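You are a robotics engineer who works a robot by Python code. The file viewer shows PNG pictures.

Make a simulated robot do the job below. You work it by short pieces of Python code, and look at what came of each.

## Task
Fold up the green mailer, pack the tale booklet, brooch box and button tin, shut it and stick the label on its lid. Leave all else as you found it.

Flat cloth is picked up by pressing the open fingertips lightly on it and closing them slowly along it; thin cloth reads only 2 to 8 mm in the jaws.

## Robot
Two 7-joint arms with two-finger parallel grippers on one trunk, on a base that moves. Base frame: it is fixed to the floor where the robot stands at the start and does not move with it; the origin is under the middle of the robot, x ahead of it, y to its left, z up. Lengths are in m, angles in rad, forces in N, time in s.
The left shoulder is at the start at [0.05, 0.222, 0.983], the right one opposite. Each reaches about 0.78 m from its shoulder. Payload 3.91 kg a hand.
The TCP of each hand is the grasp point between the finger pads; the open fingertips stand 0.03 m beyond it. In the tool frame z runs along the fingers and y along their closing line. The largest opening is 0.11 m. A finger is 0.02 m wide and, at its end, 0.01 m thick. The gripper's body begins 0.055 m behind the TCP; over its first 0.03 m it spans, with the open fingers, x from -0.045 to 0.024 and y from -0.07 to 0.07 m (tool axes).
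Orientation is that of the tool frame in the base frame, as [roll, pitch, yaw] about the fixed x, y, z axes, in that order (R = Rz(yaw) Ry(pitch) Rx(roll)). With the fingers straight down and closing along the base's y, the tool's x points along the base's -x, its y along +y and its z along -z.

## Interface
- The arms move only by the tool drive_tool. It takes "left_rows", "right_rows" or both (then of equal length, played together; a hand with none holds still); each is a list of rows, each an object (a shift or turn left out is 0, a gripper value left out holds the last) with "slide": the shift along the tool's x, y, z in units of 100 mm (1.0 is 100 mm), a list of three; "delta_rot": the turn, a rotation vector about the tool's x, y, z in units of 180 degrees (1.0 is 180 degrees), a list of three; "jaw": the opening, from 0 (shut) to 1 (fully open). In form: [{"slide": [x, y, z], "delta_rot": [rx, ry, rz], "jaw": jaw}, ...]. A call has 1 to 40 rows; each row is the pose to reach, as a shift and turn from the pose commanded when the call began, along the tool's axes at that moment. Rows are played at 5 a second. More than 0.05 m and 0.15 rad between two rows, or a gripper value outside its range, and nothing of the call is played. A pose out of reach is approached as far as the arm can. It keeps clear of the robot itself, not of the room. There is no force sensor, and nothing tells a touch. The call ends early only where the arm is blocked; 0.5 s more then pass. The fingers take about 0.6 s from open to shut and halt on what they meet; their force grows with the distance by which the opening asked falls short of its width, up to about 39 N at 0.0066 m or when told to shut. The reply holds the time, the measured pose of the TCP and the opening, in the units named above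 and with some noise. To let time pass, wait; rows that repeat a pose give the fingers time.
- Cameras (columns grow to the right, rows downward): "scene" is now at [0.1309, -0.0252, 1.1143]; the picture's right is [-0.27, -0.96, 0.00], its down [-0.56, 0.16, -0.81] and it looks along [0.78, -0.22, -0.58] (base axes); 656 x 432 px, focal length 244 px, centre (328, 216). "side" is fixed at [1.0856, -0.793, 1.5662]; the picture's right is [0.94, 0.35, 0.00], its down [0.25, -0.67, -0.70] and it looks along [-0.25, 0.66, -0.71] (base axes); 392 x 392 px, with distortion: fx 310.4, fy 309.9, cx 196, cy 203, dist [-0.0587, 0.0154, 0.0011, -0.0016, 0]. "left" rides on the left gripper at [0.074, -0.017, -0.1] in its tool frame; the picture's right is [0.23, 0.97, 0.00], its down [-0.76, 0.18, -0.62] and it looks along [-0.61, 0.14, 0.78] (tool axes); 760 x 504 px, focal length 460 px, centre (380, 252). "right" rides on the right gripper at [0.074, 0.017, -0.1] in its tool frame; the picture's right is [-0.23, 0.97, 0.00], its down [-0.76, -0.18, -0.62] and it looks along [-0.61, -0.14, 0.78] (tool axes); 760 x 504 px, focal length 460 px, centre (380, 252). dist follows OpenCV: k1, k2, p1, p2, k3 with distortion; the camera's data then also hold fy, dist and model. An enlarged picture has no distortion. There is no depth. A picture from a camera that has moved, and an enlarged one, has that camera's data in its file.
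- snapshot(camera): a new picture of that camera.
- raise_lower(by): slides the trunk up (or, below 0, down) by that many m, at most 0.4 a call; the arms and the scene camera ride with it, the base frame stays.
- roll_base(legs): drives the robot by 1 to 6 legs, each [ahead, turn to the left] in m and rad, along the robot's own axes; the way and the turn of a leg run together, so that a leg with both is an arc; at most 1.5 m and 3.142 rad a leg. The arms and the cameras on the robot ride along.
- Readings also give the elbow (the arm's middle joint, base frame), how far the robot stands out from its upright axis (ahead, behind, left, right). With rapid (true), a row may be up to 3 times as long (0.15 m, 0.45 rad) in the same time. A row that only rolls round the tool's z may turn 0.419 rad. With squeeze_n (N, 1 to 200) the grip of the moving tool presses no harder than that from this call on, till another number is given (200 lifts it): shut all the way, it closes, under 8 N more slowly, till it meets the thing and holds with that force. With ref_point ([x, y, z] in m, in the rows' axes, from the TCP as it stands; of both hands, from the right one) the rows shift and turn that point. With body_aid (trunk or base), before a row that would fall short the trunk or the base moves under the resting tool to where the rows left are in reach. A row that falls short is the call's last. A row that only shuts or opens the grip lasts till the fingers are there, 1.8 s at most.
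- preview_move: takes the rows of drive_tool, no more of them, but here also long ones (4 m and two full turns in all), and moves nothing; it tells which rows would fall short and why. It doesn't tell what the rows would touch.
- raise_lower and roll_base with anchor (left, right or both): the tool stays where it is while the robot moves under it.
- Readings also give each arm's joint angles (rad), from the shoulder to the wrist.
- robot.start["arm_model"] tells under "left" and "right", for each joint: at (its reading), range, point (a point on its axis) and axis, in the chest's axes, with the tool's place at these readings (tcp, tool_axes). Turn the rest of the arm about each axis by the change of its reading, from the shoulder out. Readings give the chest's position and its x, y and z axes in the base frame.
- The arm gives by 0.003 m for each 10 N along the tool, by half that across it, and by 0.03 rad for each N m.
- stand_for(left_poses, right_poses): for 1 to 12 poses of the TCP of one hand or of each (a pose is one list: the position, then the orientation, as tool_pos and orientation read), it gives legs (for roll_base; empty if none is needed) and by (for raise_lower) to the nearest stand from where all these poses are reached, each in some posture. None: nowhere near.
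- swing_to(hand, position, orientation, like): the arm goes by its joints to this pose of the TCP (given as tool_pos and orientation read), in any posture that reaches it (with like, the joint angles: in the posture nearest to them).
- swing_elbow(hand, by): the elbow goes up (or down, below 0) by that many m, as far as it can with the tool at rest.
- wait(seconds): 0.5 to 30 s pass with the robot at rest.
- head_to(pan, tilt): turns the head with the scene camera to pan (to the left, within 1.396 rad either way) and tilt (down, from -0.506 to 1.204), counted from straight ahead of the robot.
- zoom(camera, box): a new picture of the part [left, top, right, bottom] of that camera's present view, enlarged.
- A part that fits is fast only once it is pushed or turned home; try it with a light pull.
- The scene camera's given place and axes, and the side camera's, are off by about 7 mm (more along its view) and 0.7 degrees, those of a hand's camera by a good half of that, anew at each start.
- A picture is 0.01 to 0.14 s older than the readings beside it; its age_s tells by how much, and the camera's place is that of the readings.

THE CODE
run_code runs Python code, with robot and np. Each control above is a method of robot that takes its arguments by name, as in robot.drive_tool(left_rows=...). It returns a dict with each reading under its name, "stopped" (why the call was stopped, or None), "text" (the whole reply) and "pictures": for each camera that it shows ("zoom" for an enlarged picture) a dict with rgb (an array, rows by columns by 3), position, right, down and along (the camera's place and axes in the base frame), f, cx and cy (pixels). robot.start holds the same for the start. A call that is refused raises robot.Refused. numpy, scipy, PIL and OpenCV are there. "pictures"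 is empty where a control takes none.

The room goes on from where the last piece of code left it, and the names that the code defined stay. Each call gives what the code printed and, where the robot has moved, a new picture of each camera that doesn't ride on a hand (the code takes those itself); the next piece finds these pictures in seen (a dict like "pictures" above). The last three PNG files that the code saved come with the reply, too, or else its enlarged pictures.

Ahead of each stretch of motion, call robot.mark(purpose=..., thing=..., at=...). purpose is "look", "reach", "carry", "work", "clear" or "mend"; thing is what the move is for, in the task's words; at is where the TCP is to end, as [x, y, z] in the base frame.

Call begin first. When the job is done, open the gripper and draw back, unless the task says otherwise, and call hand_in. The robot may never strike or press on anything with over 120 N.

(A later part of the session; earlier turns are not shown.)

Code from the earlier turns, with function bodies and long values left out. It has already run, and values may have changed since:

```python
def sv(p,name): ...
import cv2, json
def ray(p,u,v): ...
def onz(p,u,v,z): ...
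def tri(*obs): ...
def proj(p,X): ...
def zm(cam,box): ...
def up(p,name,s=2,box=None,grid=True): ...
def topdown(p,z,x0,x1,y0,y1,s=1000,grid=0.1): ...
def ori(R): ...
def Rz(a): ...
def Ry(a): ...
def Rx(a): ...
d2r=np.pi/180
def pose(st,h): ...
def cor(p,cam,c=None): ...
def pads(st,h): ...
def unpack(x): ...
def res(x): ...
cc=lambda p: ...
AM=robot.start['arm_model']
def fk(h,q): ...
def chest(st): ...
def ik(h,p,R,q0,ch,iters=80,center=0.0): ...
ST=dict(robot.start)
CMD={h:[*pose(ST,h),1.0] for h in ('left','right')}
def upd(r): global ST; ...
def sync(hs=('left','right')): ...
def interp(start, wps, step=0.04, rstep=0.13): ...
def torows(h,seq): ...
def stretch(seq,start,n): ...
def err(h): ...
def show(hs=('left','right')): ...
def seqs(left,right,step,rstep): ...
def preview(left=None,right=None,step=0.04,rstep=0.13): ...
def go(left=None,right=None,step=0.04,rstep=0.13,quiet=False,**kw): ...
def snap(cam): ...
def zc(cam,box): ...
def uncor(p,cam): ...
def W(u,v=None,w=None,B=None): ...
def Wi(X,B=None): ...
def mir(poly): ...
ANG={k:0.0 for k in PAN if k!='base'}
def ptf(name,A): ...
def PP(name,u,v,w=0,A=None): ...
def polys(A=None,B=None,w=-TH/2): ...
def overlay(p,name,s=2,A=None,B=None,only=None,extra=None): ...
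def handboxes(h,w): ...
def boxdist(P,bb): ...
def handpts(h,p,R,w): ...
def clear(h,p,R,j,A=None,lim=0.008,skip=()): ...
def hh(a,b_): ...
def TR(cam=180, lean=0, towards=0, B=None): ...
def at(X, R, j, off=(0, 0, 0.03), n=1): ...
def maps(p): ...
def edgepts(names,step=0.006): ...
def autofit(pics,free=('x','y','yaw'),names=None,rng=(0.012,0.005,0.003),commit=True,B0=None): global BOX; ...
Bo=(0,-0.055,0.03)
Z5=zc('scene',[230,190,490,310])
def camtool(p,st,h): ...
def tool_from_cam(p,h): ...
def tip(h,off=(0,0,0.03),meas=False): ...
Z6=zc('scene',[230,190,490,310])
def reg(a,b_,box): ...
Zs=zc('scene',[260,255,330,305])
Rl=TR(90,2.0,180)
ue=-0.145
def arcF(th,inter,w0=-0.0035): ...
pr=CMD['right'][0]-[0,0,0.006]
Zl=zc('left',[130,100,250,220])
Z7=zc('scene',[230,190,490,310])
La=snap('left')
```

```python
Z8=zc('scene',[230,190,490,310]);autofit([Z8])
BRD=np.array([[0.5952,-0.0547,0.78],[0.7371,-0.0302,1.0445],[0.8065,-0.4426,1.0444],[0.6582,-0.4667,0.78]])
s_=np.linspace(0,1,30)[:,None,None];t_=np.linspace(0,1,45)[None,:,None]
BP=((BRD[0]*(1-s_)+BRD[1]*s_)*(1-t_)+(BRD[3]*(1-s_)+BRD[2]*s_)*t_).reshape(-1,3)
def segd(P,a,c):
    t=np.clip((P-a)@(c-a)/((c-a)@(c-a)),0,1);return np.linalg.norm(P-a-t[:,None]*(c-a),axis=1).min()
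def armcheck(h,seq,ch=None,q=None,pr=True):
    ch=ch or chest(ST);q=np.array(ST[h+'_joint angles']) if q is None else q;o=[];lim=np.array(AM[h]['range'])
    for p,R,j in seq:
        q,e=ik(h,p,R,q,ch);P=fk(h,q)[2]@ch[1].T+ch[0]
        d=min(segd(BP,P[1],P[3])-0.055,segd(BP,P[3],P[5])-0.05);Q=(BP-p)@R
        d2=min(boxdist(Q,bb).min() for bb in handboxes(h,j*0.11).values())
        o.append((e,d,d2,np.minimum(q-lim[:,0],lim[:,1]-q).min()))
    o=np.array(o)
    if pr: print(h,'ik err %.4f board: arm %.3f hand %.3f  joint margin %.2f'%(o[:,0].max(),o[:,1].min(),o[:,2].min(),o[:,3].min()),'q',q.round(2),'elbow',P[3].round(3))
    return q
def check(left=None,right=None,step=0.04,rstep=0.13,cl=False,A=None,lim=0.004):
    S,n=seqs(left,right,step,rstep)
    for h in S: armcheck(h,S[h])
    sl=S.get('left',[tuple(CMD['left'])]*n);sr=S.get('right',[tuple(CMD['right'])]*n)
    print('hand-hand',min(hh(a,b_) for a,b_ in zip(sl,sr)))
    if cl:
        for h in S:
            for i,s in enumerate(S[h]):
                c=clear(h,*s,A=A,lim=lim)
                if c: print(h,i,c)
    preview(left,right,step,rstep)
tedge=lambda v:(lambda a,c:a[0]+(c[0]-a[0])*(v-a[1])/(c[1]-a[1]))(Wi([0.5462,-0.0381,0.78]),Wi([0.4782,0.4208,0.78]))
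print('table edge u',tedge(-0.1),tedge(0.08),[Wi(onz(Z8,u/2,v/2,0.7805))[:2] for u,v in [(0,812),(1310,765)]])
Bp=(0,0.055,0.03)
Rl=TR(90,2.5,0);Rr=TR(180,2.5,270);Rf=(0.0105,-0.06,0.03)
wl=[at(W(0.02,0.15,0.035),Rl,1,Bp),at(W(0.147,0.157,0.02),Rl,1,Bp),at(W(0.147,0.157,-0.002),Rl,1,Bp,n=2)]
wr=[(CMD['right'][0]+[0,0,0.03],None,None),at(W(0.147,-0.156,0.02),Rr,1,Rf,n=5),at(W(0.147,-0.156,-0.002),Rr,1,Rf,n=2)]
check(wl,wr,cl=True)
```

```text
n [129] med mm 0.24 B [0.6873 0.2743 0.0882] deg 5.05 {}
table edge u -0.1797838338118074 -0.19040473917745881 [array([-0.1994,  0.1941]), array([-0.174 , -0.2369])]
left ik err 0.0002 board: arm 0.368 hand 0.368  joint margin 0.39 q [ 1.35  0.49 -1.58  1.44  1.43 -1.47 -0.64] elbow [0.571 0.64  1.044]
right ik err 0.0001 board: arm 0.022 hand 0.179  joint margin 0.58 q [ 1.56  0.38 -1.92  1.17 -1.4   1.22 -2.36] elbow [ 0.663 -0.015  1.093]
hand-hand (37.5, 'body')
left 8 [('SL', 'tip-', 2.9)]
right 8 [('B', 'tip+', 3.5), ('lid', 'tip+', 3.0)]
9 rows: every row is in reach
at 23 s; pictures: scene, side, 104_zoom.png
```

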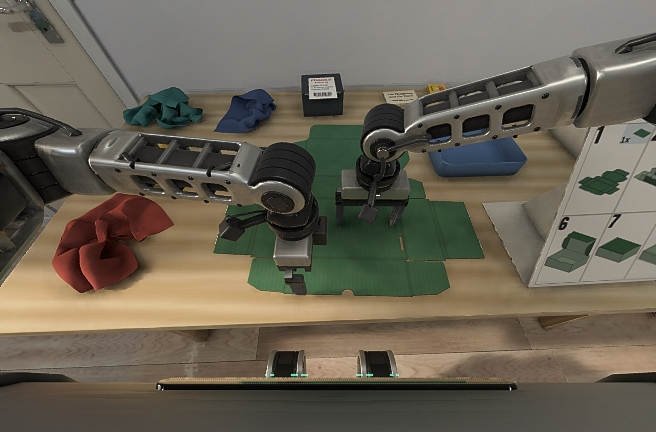

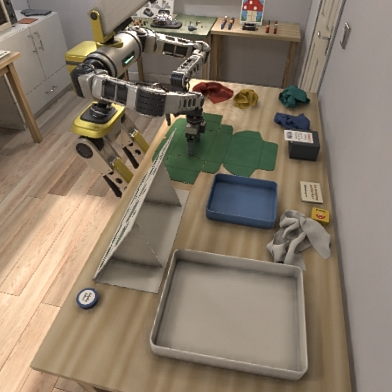

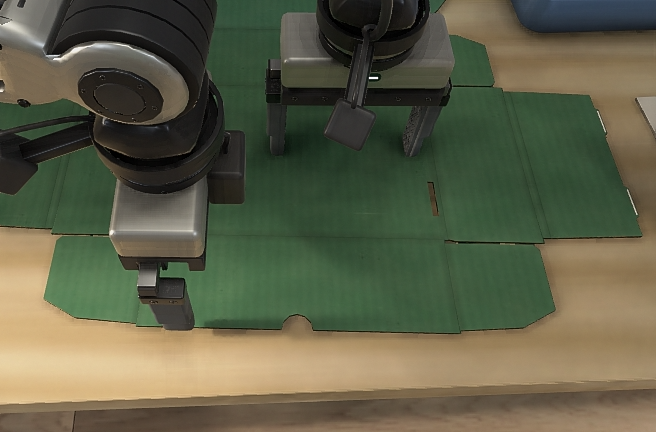

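```python
robot.mark(purpose='reach',thing='green mailer',at=wl[-1][0].tolist())
go(left=wl,right=wr)
La=snap('left');Ra=snap('right');overlay(La,'a.png',1);overlay(Ra,'b.png',1)
```

```text
left pos [0.767  0.4407 0.8138] err mm [0.5 1.8 0.4] deg [ 0.1  0.  -0.1] w 0.1098 q [ 1.35  0.49 -1.56  1.44  1.42 -1.48 -0.64] elbow [0.573 0.639 1.039]
right pos [0.8535 0.1907 0.812 ] err mm [ 0.7 -0.5 -1.6] deg [-0.2  0.2  0.1] w 0.1101 q [ 1.57  0.38 -1.92  1.17 -1.4   1.22 -2.37] elbow [ 0.666 -0.017  1.094]
at 26 s; pictures: scene, side, a.png, b.png
```

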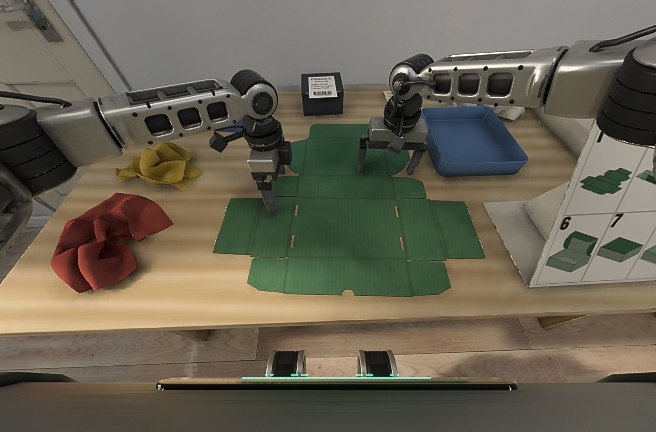

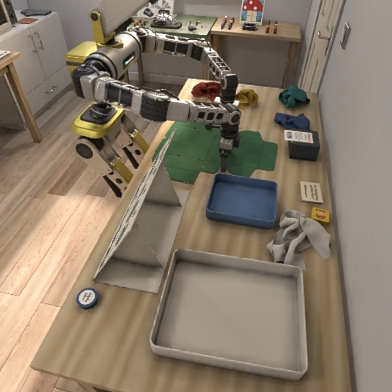

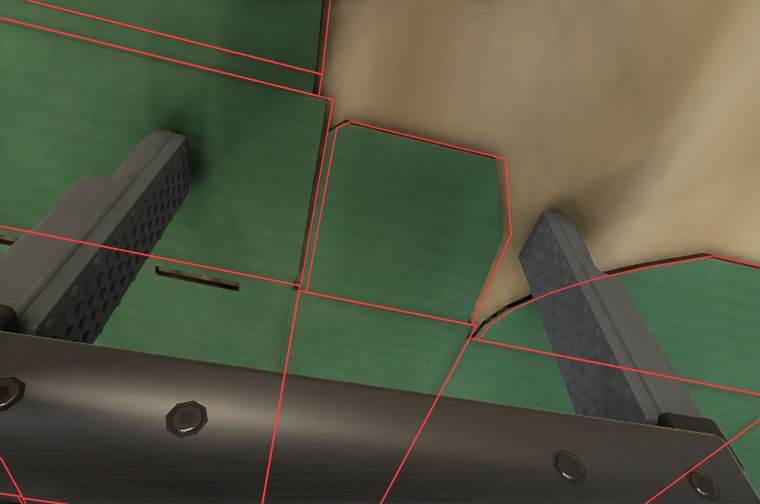

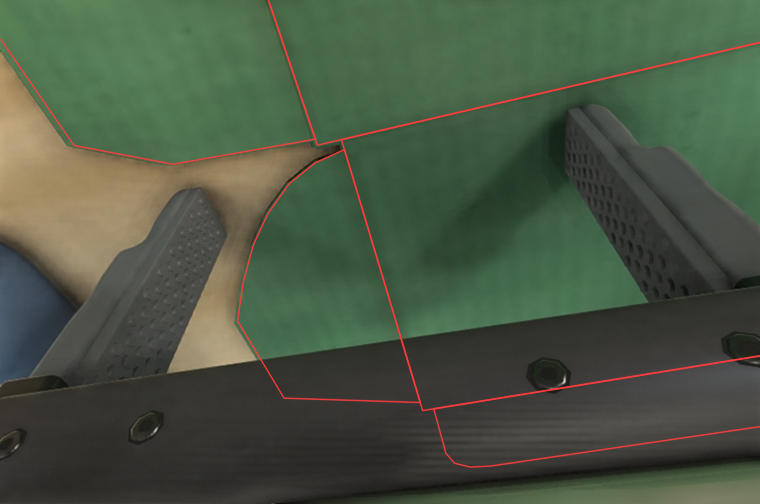

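```python
B1=np.r_[W(-0.07,0.008,0)[:2],0.128]
Rl=TR(90,2.5,0,B=B1);Rr=TR(180,2.5,270,B=B1)
wl=[at(W(0.1405,0.157,-0.0025,B=B1),Rl,1,Bp,n=7)];wr=[at(W(0.1405,-0.156,-0.0022,B=B1),Rr,1,Rf,n=7)]
robot.mark(purpose='work',thing='green mailer',at=wl[-1][0].tolist())
go(left=wl,right=wr)
Z=zc('scene',[200,150,490,340]);autofit([Z],B0=B1);overlay(Z,'a.png')
```

```text
left pos [0.6853 0.4416 0.8136] err mm [ 2.3 -1.3  0.7] deg [-0.2 -0.  -0.2] w 0.1097 q [ 1.33  0.67 -1.6   1.84  1.38 -1.47 -0.38] elbow [0.54  0.686 1.044]
right pos [0.78   0.1985 0.8144] err mm [ 0.9 -0.3  1. ] deg [-0.3 -0.3 -0.4] w 0.1101 q [ 1.62  0.5  -1.97  1.57 -1.5   1.16 -2.1 ] elbow [ 0.656 -0.049  1.11 ]
n [157] med mm 0.63 B [0.6193 0.2693 0.1203] deg 6.89 {}
at 27 s; pictures: scene, side, a.png
```

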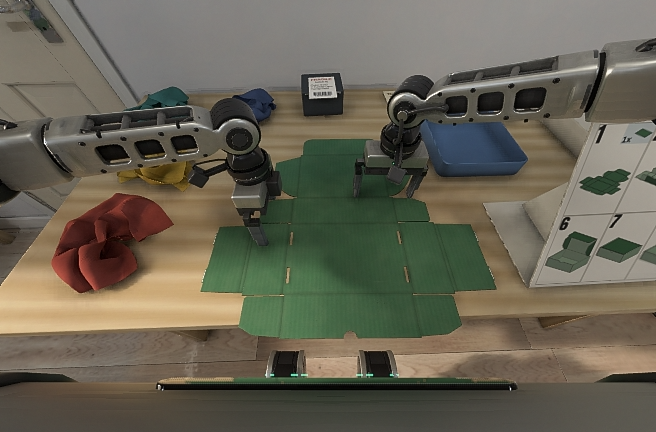

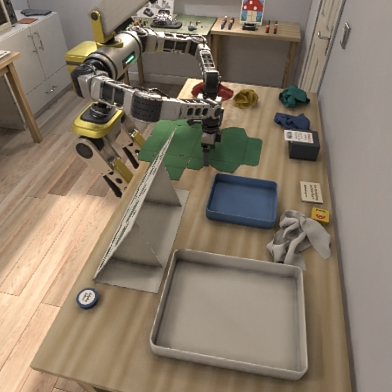

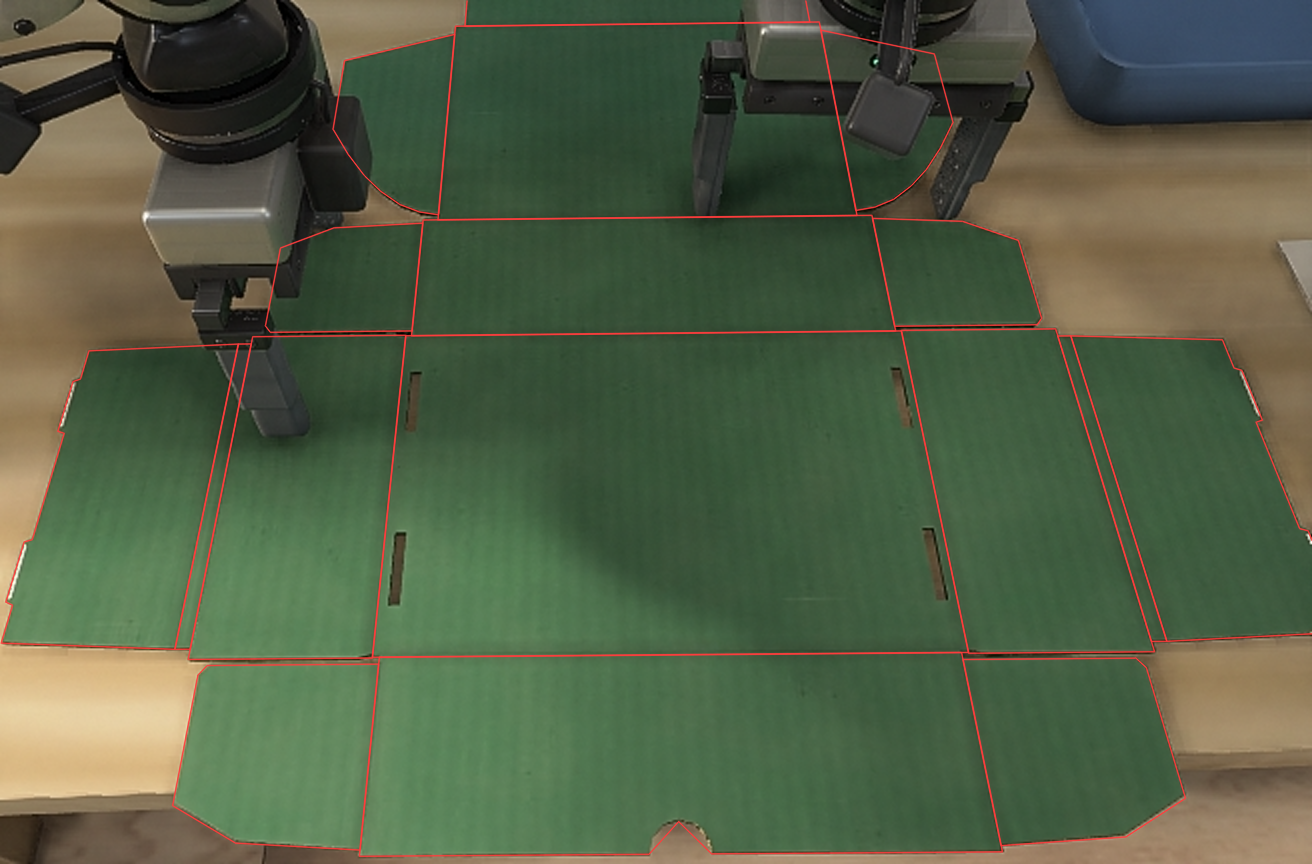

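```python
BOX=np.array([0.6188,0.2690,0.1203])
Rh=TR(180,15,180);He=(0.0105,0,0.03)
Rl=TR(90,2.0,0);Bi=(-0.0105,0.055,0.03)   # far pad, its inner lower corner
ud=0.2835-(0.114-0.1055)*0.021/0.0612;print(ud)
wr=[(CMD['right'][0]+[0,0,0.02],None,None),at(W(-0.02,0.02,0.015),Rh,0.9,He,n=5),at(W(-0.02,0.02,-0.0105),Rh,0.9,He,n=3)]
wl=[(CMD['left'][0]+[0.004,0,0.02],None,None),at(W(ud+0.007,0.114,0.015),Rl,1,Bi,n=5),at(W(ud+0.005,0.114,-0.003),Rl,1,Bi,n=3)]
check(wl,wr,cl=True,lim=0.002)
```

```text
0.2805833333333333
left ik err 0.0000 board: arm 0.413 hand 0.407  joint margin 0.51 q [ 1.37  0.26 -1.56  1.    1.45 -1.46 -0.81] elbow [0.6   0.576 1.044]
right ik err 0.0001 board: arm 0.031 hand 0.169  joint margin 0.34 q [ 1.65  0.16 -2.06  2.14 -2.03  1.25 -1.04] elbow [0.67  0.051 1.115]
hand-hand (82.7, 'body')
left 9 [('DL', 'tip-', 0.9)]
right 8 [('base', 'tip+', -1.4), ('base', 'tip-', -1.4)]
right 9 [('base', 'tip+', -6.1), ('base', 'tip-', -5.6)]
10 rows: every row is in reach
at 27 s; pictures: scene, side
```

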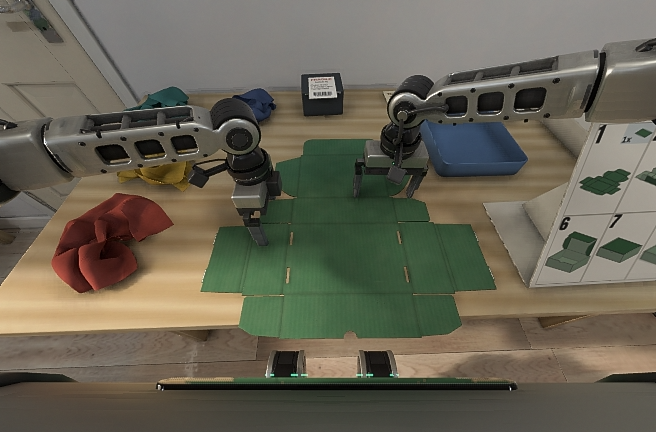

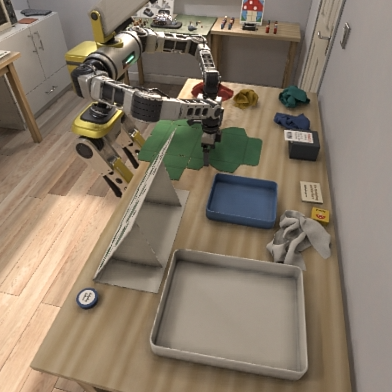

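```python
Rl=TR(90,2.7,0)
wl=[(CMD['left'][0]+[0.004,0,0.02],None,None),at(W(ud+0.007,0.114,0.015),Rl,1,Bi,n=5),at(W(ud+0.005,0.114,-0.003),Rl,1,Bi,n=3)]
robot.mark(purpose='reach',thing='green mailer back wall and lid',at=wl[-1][0].tolist())
go(left=wl,right=wr)
La=snap('left');overlay(La,'a.png');Z=zc('scene',[200,120,490,340]);autofit([Z],commit=False)
Zl=zc('left',[470,180,590,300]);up(Zl,'b.png',1)
```

```text
left pos [0.8346 0.4205 0.8131] err mm [0.4 0.1 0.5] deg [ 0.  -0.4 -0.2] w 0.1098 q [ 1.37  0.25 -1.54  0.98  1.45 -1.48 -0.83] elbow [0.602 0.574 1.041]
right pos [0.5981 0.2877 0.8136] err mm [-0.8  1.   9.4] deg [ 0.1 -0.3  0.1] w 0.099 q [ 1.66  0.16 -2.03  2.16 -2.01  1.28 -1.04] elbow [0.67  0.049 1.115]
n [202] med mm 0.52 B [0.6189 0.2687 0.1211] deg 6.94 {}
at 30 s; pictures: scene, side, a.png, b.png
```

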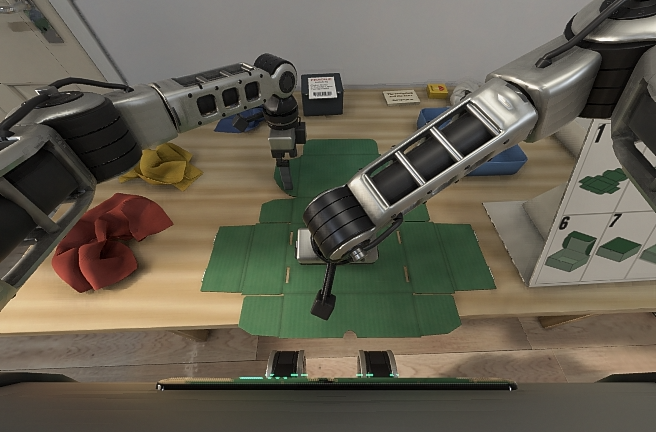

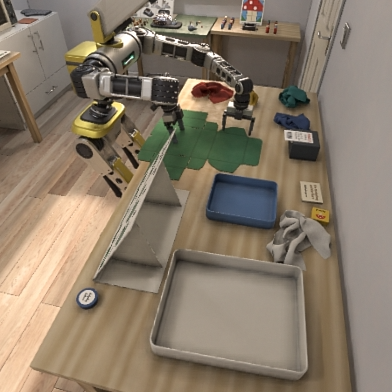

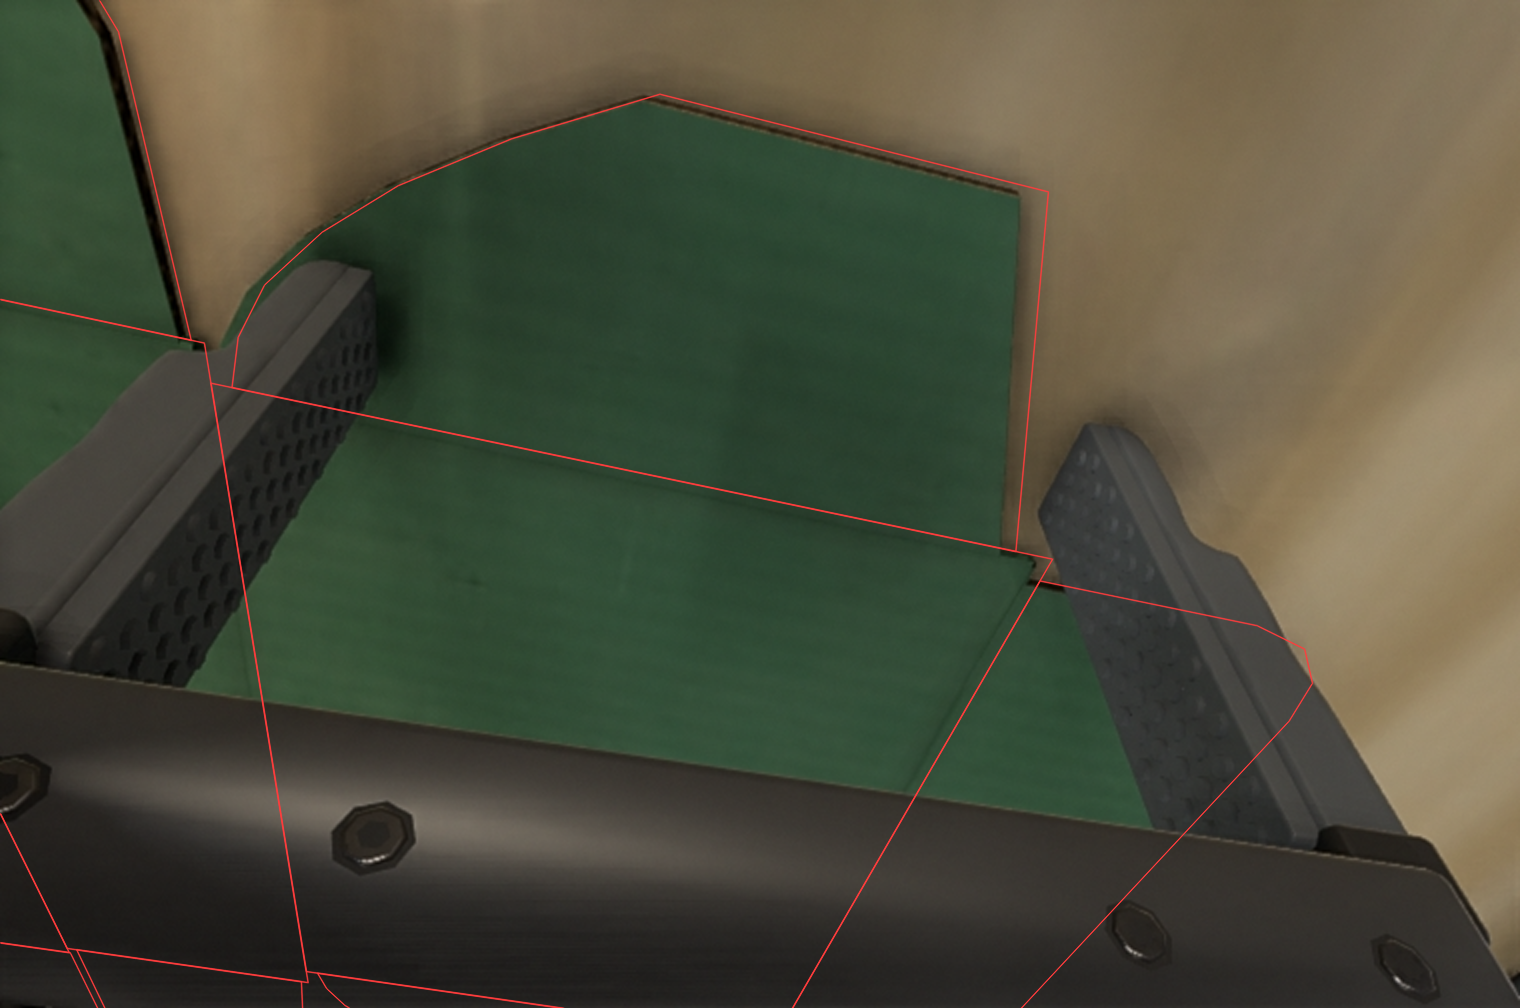

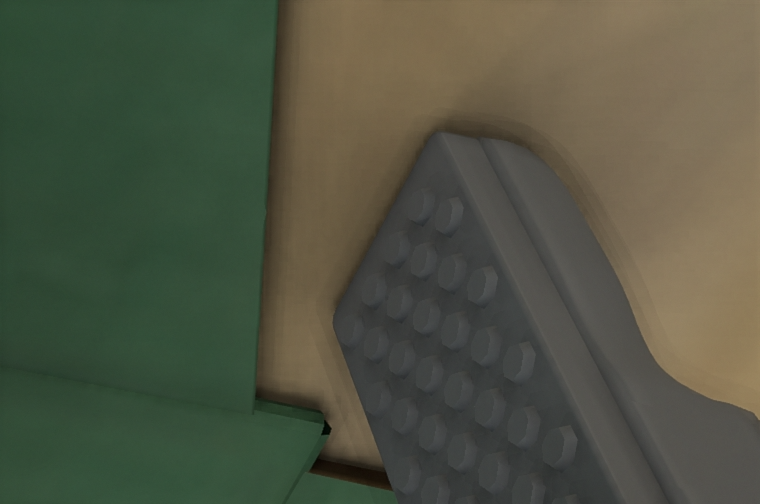

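```python
def intool(p,h,u,v,zt):
    # point seen at (u,v) of a hand picture, on the plane tool z = zt, in tool coordinates
    t,R=tool_from_cam(uncor(p,h),h);o,d=ray(p,u,v);o=R.T@(o-t);d=R.T@d;return o+d*(zt-o[2])/d[2]
print(intool(La,'left',1003/2,520/2,0.0275),intool(La,'left',1018/2,195/2,0.0275),intool(La,'left',1038/2,513/2,0.0297))
e1=Wi(CMD['left'][0]+CMD['left'][1]@intool(La,'left',1003/2,520/2,0.0277));e2=Wi(CMD['left'][0]+CMD['left'][1]@intool(La,'left',1018/2,195/2,0.0277));print(e1,e2)
ec=e1+(e2-e1)*(0.125-e1[1])/(e2[1]-e1[1]);print(ec,np.degrees(np.arctan2(e1[0]-e2[0],e2[1]-e1[1])))
r0=ec[0]-0.075;nrm=np.array([0.945,0.325,0])
Rl=TR(108,2.7,18)
def arcB(th,inter,w0=-0.0035):
    X=np.array([0.075+r0*np.cos(th*d2r),0.125,w0+r0*np.sin(th*d2r)])-nrm*inter
    return W(X)
wl=[at(arcB(0,-0.002),Rl,1,Bp,n=3),at(arcB(0,0.003),Rl,1,Bp),at(arcB(2.5,0.0045),Rl,1,Bp),at(arcB(7,0.005),Rl,1,Bp),at(arcB(13,0.0055),Rl,1,Bp)]
robot.mark(purpose='work',thing='green mailer back wall and lid',at=wl[-1][0].tolist())
go(left=wl)
La=snap('left');overlay(La,'a.png',A={'B':13})
Zs=zc('side',[170,100,280,190]);overlay(Zs,'b.png',A={'B':13})
```

```text
[-0.011   0.0471  0.0275] [0.0422 0.0269 0.0275] [-0.0097  0.0536  0.0297]
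[ 0.2779  0.1134 -0.0003] [0.2577 0.1666 0.0006]
[ 0.2735  0.125  -0.0001] 20.825180401806563
left pos [0.8229 0.4029 0.8599] err mm [6.1 2.5 3.2] deg [ 0.4 -1.6  0.3] w 0.1098 q [ 1.43  0.3  -1.5   1.16  1.45 -1.54 -0.38] elbow [0.6   0.592 1.062]
at 32 s; pictures: scene, side, a.png, b.png
```

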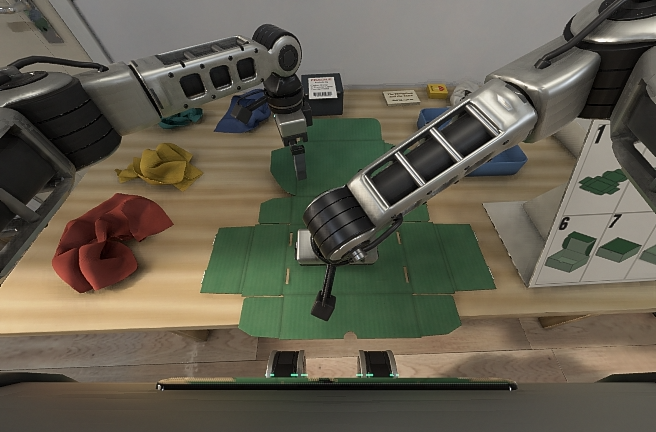

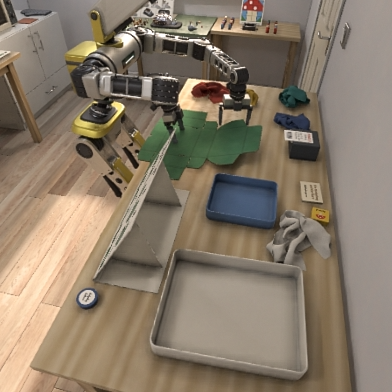

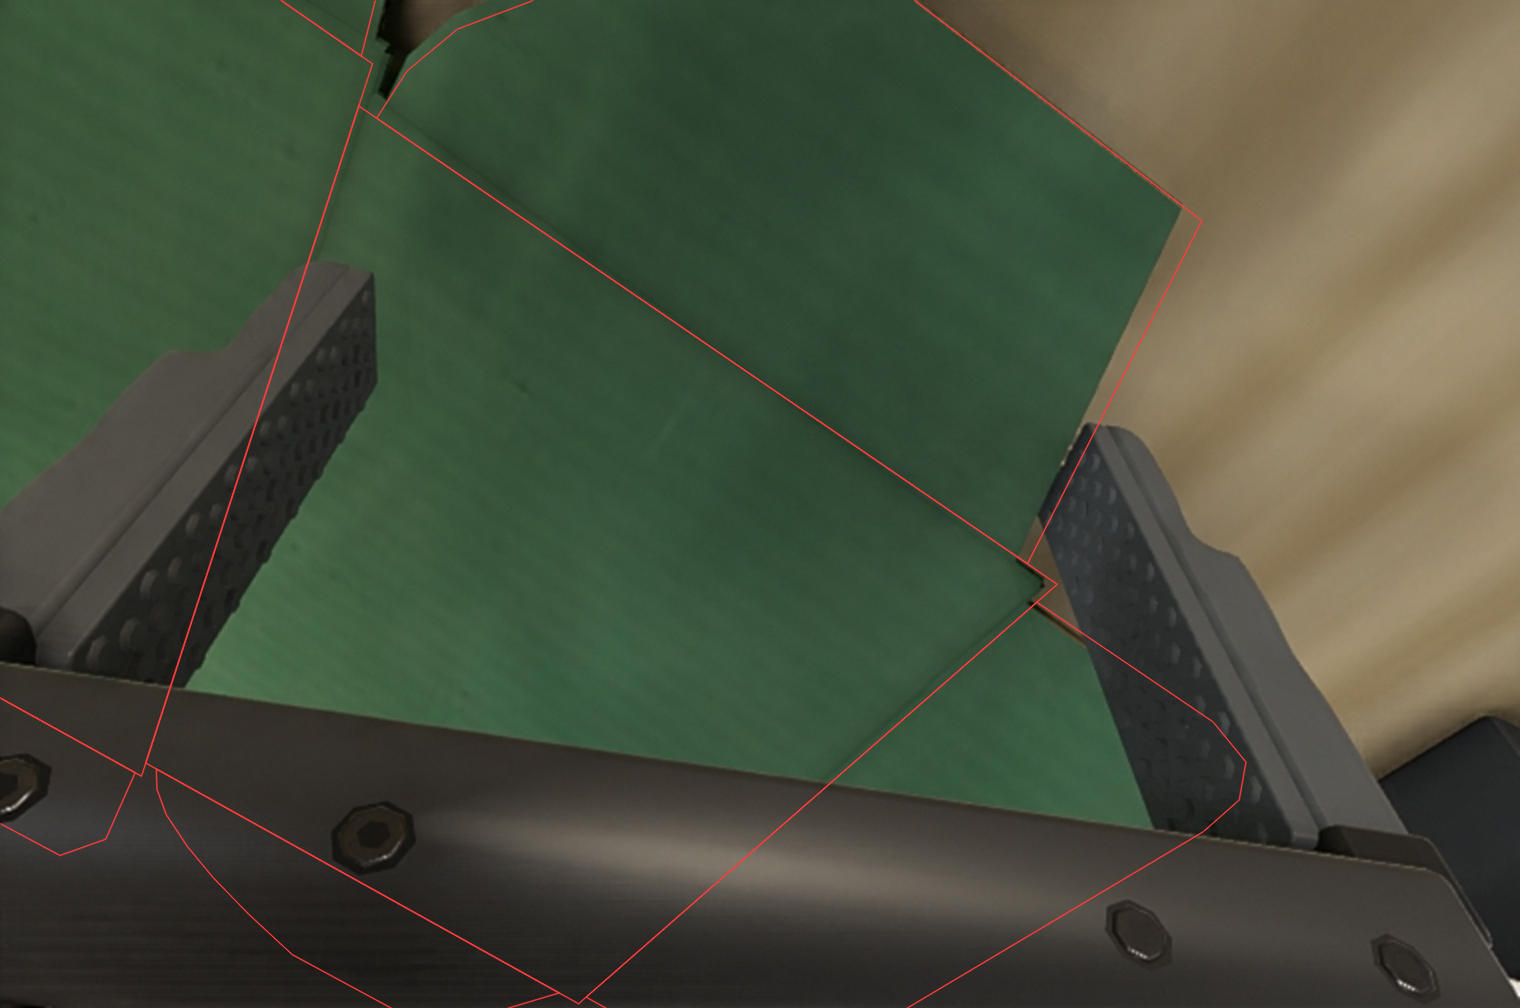

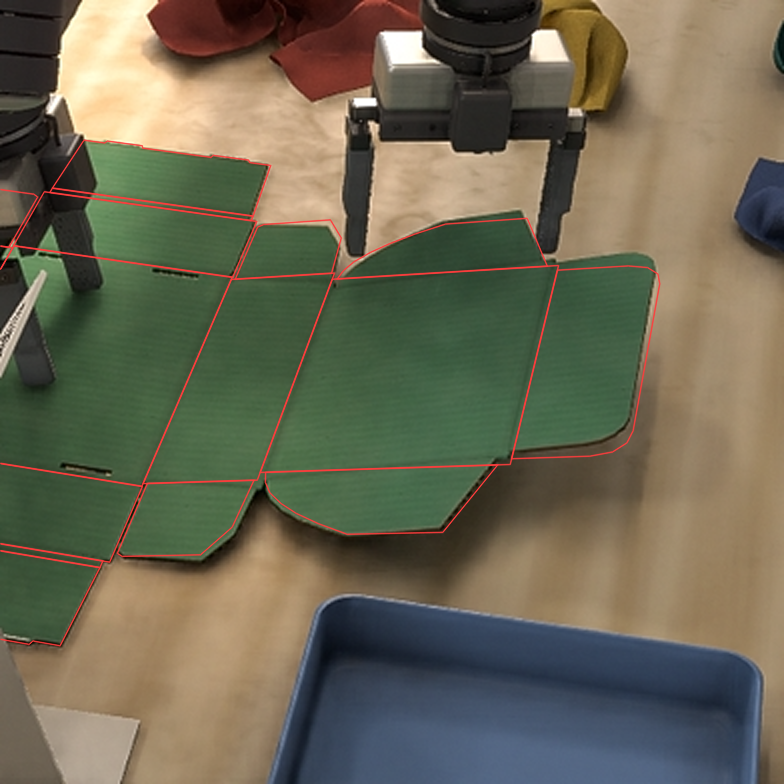

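```python
Z=zc('scene',[200,100,490,300])
ANG.update(B=7,lid=9)
autofit([Zs],free=('B','lid','tuck','DL','DR'),names=['eBL','eBR','DL','DR','tuck','lid'],commit=False,rng=(0.006,0.004,0.003))
B_,A_=autofit([Zs,Z],free=('x','y','yaw','B','lid','tuck'),commit=False,rng=(0.006,0.004,0.003))
overlay(Zs,'a.png',A=A_,B=B_);overlay(Z,'b.png',A=A_,B=B_)
Zs2_=zc('side',[205,150,240,185]);up(Zs2_,'c.png')
```

```text
n [131] med mm 0.46 B [0.6188 0.269  0.1203] deg 6.89 {'B': np.float64(6.8), 'lid': np.float64(10.6), 'tuck': np.float64(3.1), 'DL': np.float64(3.0), 'DR': np.float64(1.5)}
n [174, 171] med mm 0.38 B [0.6176 0.269  0.1266] deg 7.25 {'B': np.float64(6.8), 'lid': np.float64(10.6), 'tuck': np.float64(0.1)}
at 32 s; pictures: a.png, b.png, c.png
```

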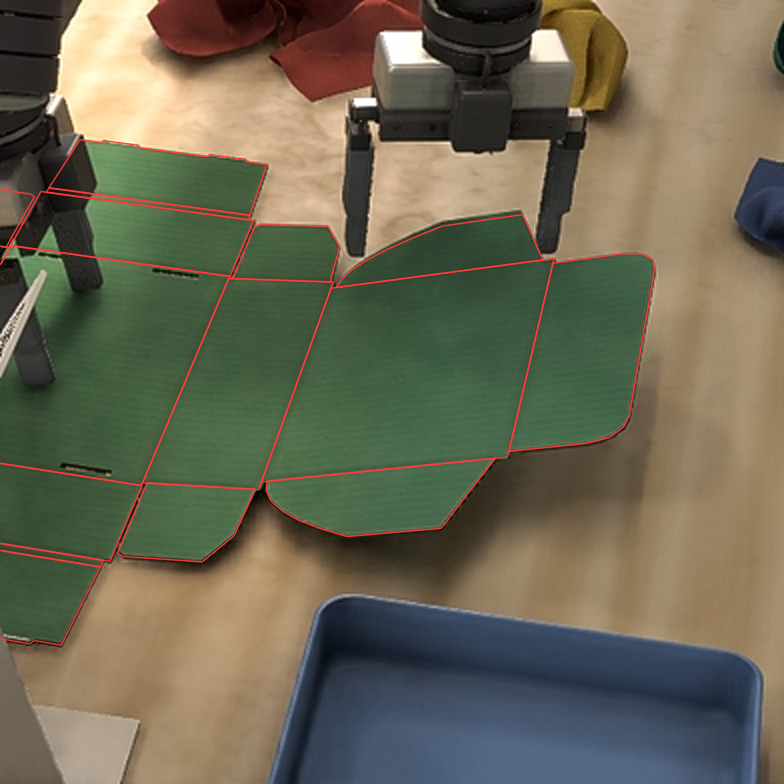

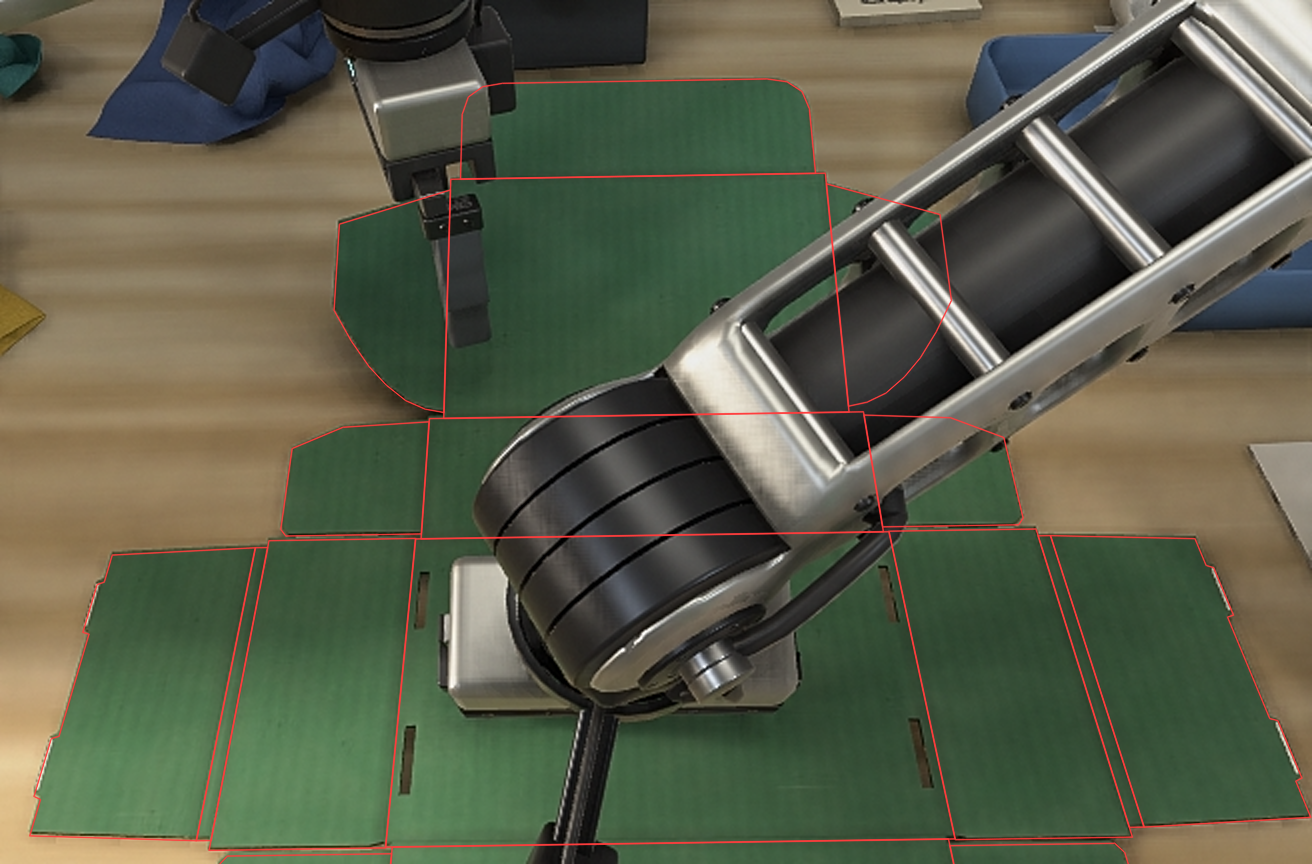

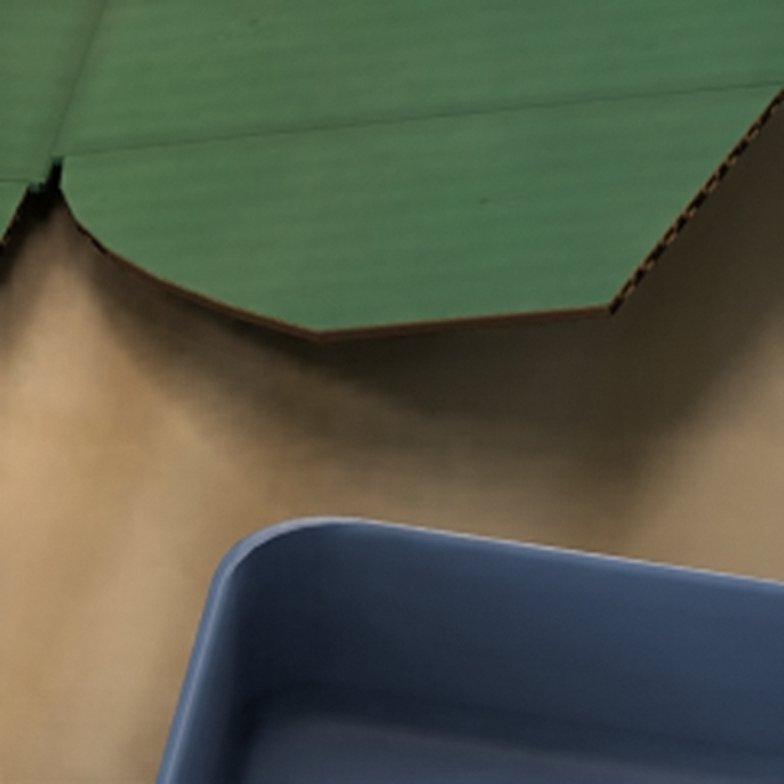

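```python
BOX=np.array([0.6176,0.2690,0.1255]);ANG.update(B=6.8,lid=10.6)
tm=tip('left',Bi,True);tc=Wi(tool_from_cam(uncor(La,'left'),'left')[0]+tool_from_cam(uncor(La,'left'),'left')[1]@np.array(Bi));tk=tip('left',Bi)
print(tk,tm,tc,[np.hypot(t[0]-0.075,t[2]+0.0035) for t in (tk,tm,tc)])
ri=0.2030
def arcB(th,inter,v=0.1155):
    r=ri-inter;return W(0.075+r*np.cos(th*d2r),v,-0.0035+r*np.sin(th*d2r))
def RB(th):
    s=np.clip((th-13)/27,0,1);return TR(90+18*(1-s),2.7+3*np.clip((th-13)/47,0,1),18*(1-s))
ths=[17,23,30,38,46,54,62]
wl=[at(arcB(t,d),RB(t),1,Bi) for t,d in zip(ths,[0.004,0.003,0.003,0.003,0.003,0.0035,0.005])]
check(wl)
for t,w in zip(ths,wl): print(t,clear('left',*w[:3],A={'B':t-4,'lid':6}),clear('right',*CMD['right'],A={'B':t-4,'lid':6},skip=('base',)))
```

```text
[0.2683 0.1117 0.0412] [0.2755 0.1138 0.0459] [0.2745 0.114  0.0461] [np.float64(0.19834506262876922), np.float64(0.20652602523584443), np.float64(0.20556835778740362)]
left ik err 0.0000 board: arm 0.398 hand 0.385  joint margin 0.18 q [ 1.61  0.5  -1.37  1.64  1.71 -1.83 -0.39] elbow [0.575 0.642 1.116]
hand-hand (77.7, 'wrist')
7 rows: every row is in reach
17 [('DL', 'tip+', -4.7)] []
23 [('DL', 'tip+', -4.7)] []
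30 [('DL', 'tip+', -4.6)] []
38 [('DL', 'tip+', -3.9)] []
46 [('DL', 'tip+', -3.4)] []
54 [('DL', 'tip+', -3.3)] []
62 [('DL', 'tip+', -3.3)] []
at 32 s; pictures: scene, side
```

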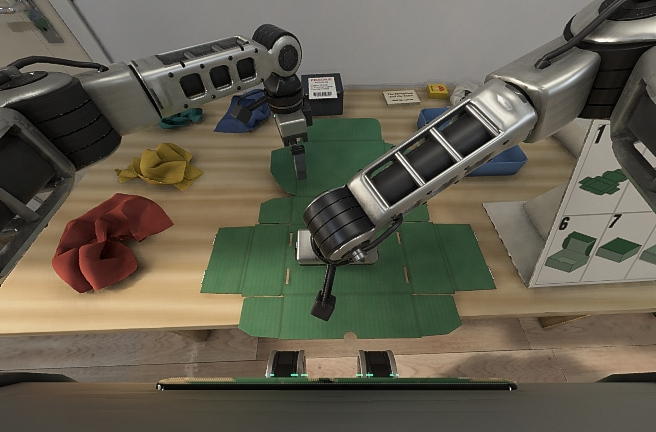

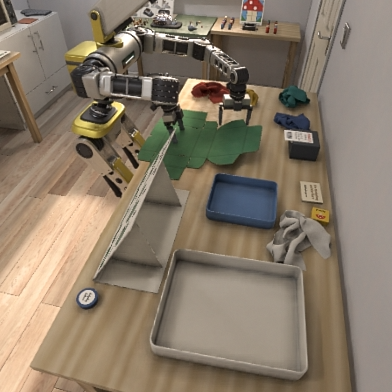

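```python
ri=0.2050
wl=[at(arcB(t,d),RB(t),1,Bi) for t,d in zip(ths,[0.004,0.0028,0.0025,0.0025,0.0025,0.003,0.005])]
robot.mark(purpose='work',thing='green mailer back wall and lid',at=wl[-1][0].tolist())
go(left=wl)
Zs=zc('side',[160,85,270,195]);Z=zc('scene',[200,60,490,300]);La=snap('left')
ANG.update(B=56,lid=8)
overlay(Zs,'a.png');overlay(Z,'b.png');overlay(La,'c.png',1)
```

```text
left pos [0.7166 0.4079 0.9905] err mm [-1.5 -0.8 -0.9] deg [-0.1 -0.6 -0.3] w 0.1098 q [ 1.66  0.51 -1.44  1.65  1.75 -1.77 -0.39] elbow [0.574 0.648 1.13 ]
at 34 s; pictures: scene, side, a.png, b.png, c.png
```

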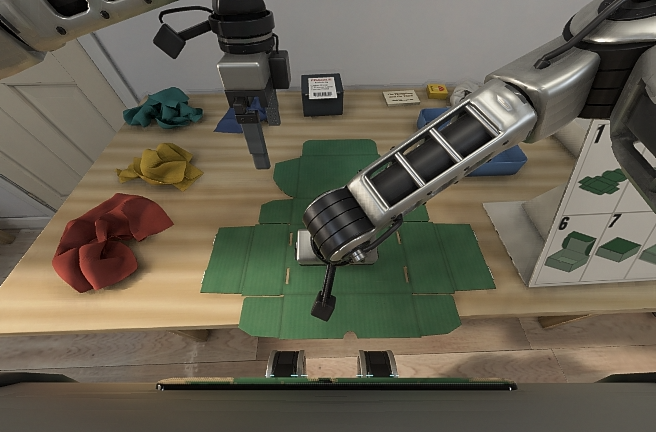

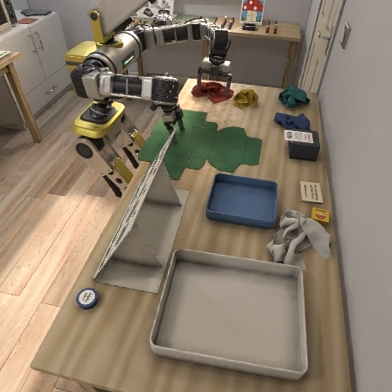

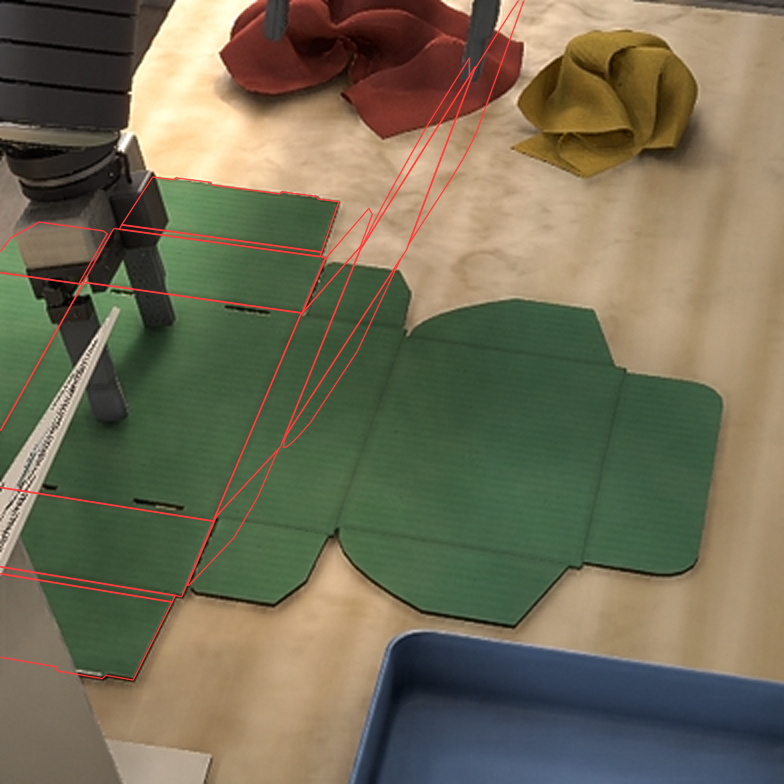

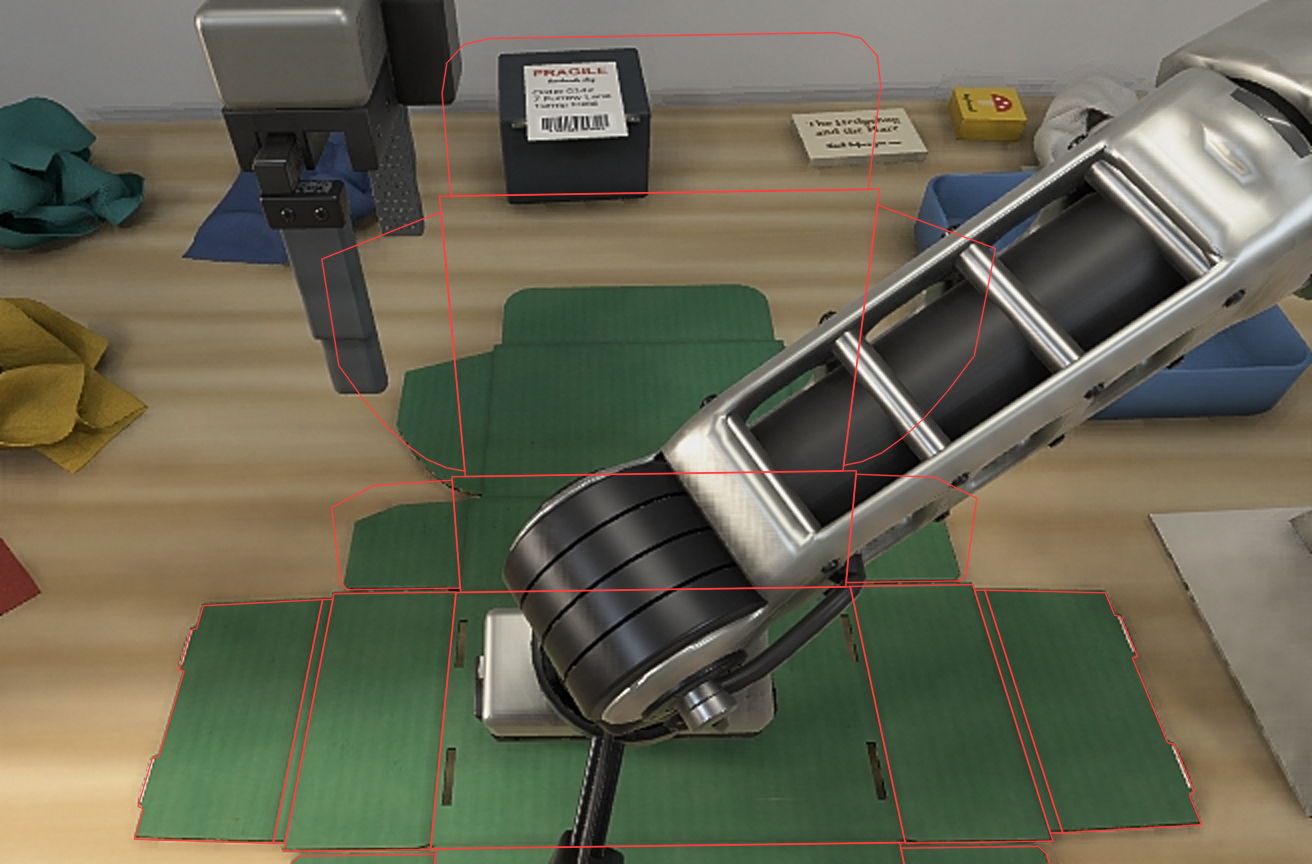

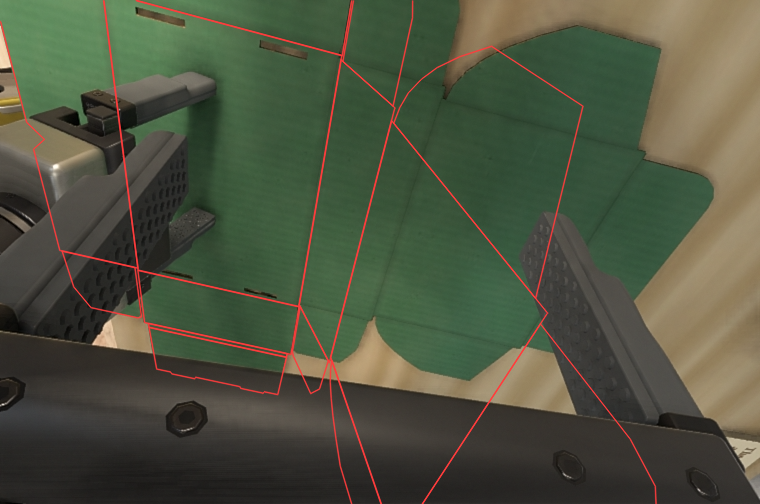

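```python
ANG.update(B=0,lid=0)
autofit([Zs,Z,La],free=('x','y','yaw','B','lid','tuck','DL'),commit=False,rng=(0.006,0.004,0.003))
autofit([Z],commit=False);autofit([La],commit=False)
Zs=zc('side',[205,130,275,200]);up(Zs,'a.png')
```

```text
n [179, 179, 133] med mm 0.39 B [0.6173 0.2692 0.1262] deg 7.23 {'B': np.float64(-0.0), 'lid': np.float64(-0.6), 'tuck': np.float64(1.6), 'DL': np.float64(0.1)}
n [183] med mm 0.44 B [0.6178 0.269  0.1262] deg 7.23 {}
n [135] med mm 0.3 B [0.616  0.2698 0.1249] deg 7.15 {}
at 34 s; pictures: a.png
```

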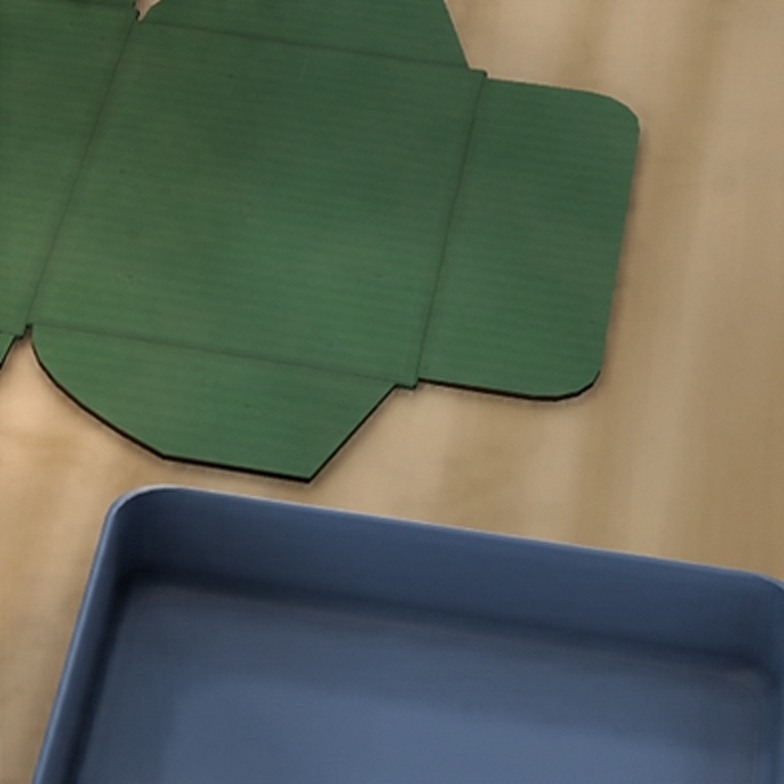

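```python
BOX=np.array([0.6170,0.2692,0.1258])
def RB(th):
    y=np.degrees(np.arctan(0.38*np.cos(min(th,90)*d2r)))-3;y=max(y,0)*np.clip((75-th)/35,0,1)
    return TR(90+y,2.7,y)
ri=0.2045
Bi1=(-0.0105,0.051,0.03)
def arcB(th,r,v=0.1155,w0=-0.0033): return W(0.075+r*np.cos(th*d2r),v,w0+r*np.sin(th*d2r))
wl=[at(arcB(0,ri,w0=0.03),RB(0),1,Bi1,n=5),at(arcB(0,ri),RB(0),1,Bi1,n=3)]
robot.mark(purpose='mend',thing='green mailer back wall and lid',at=wl[-1][0].tolist())
go(left=wl)
go(left=[(None,None,0.7)],squeeze_n=4.5)
La=snap('left');overlay(La,'a.png');Zl=zc('left',[450,180,570,300]);up(Zl,'b.png',1)
```

```text
left pos [0.8311 0.4064 0.8138] err mm [ 0.6 -1.   1.7] deg [ 0.   0.  -0.3] w 0.1098 q [ 1.37  0.23 -1.57  0.99  1.48 -1.45 -0.49] elbow [0.601 0.567 1.048]
left pos [0.8339 0.4096 0.8135] err mm [3.4 2.2 1.4] deg [ 0.4 -0.4  0.1] w 0.0958 q [ 1.37  0.23 -1.57  0.99  1.47 -1.45 -0.48] elbow [0.601 0.567 1.048]
at 42 s; pictures: scene, side, a.png, b.png
```

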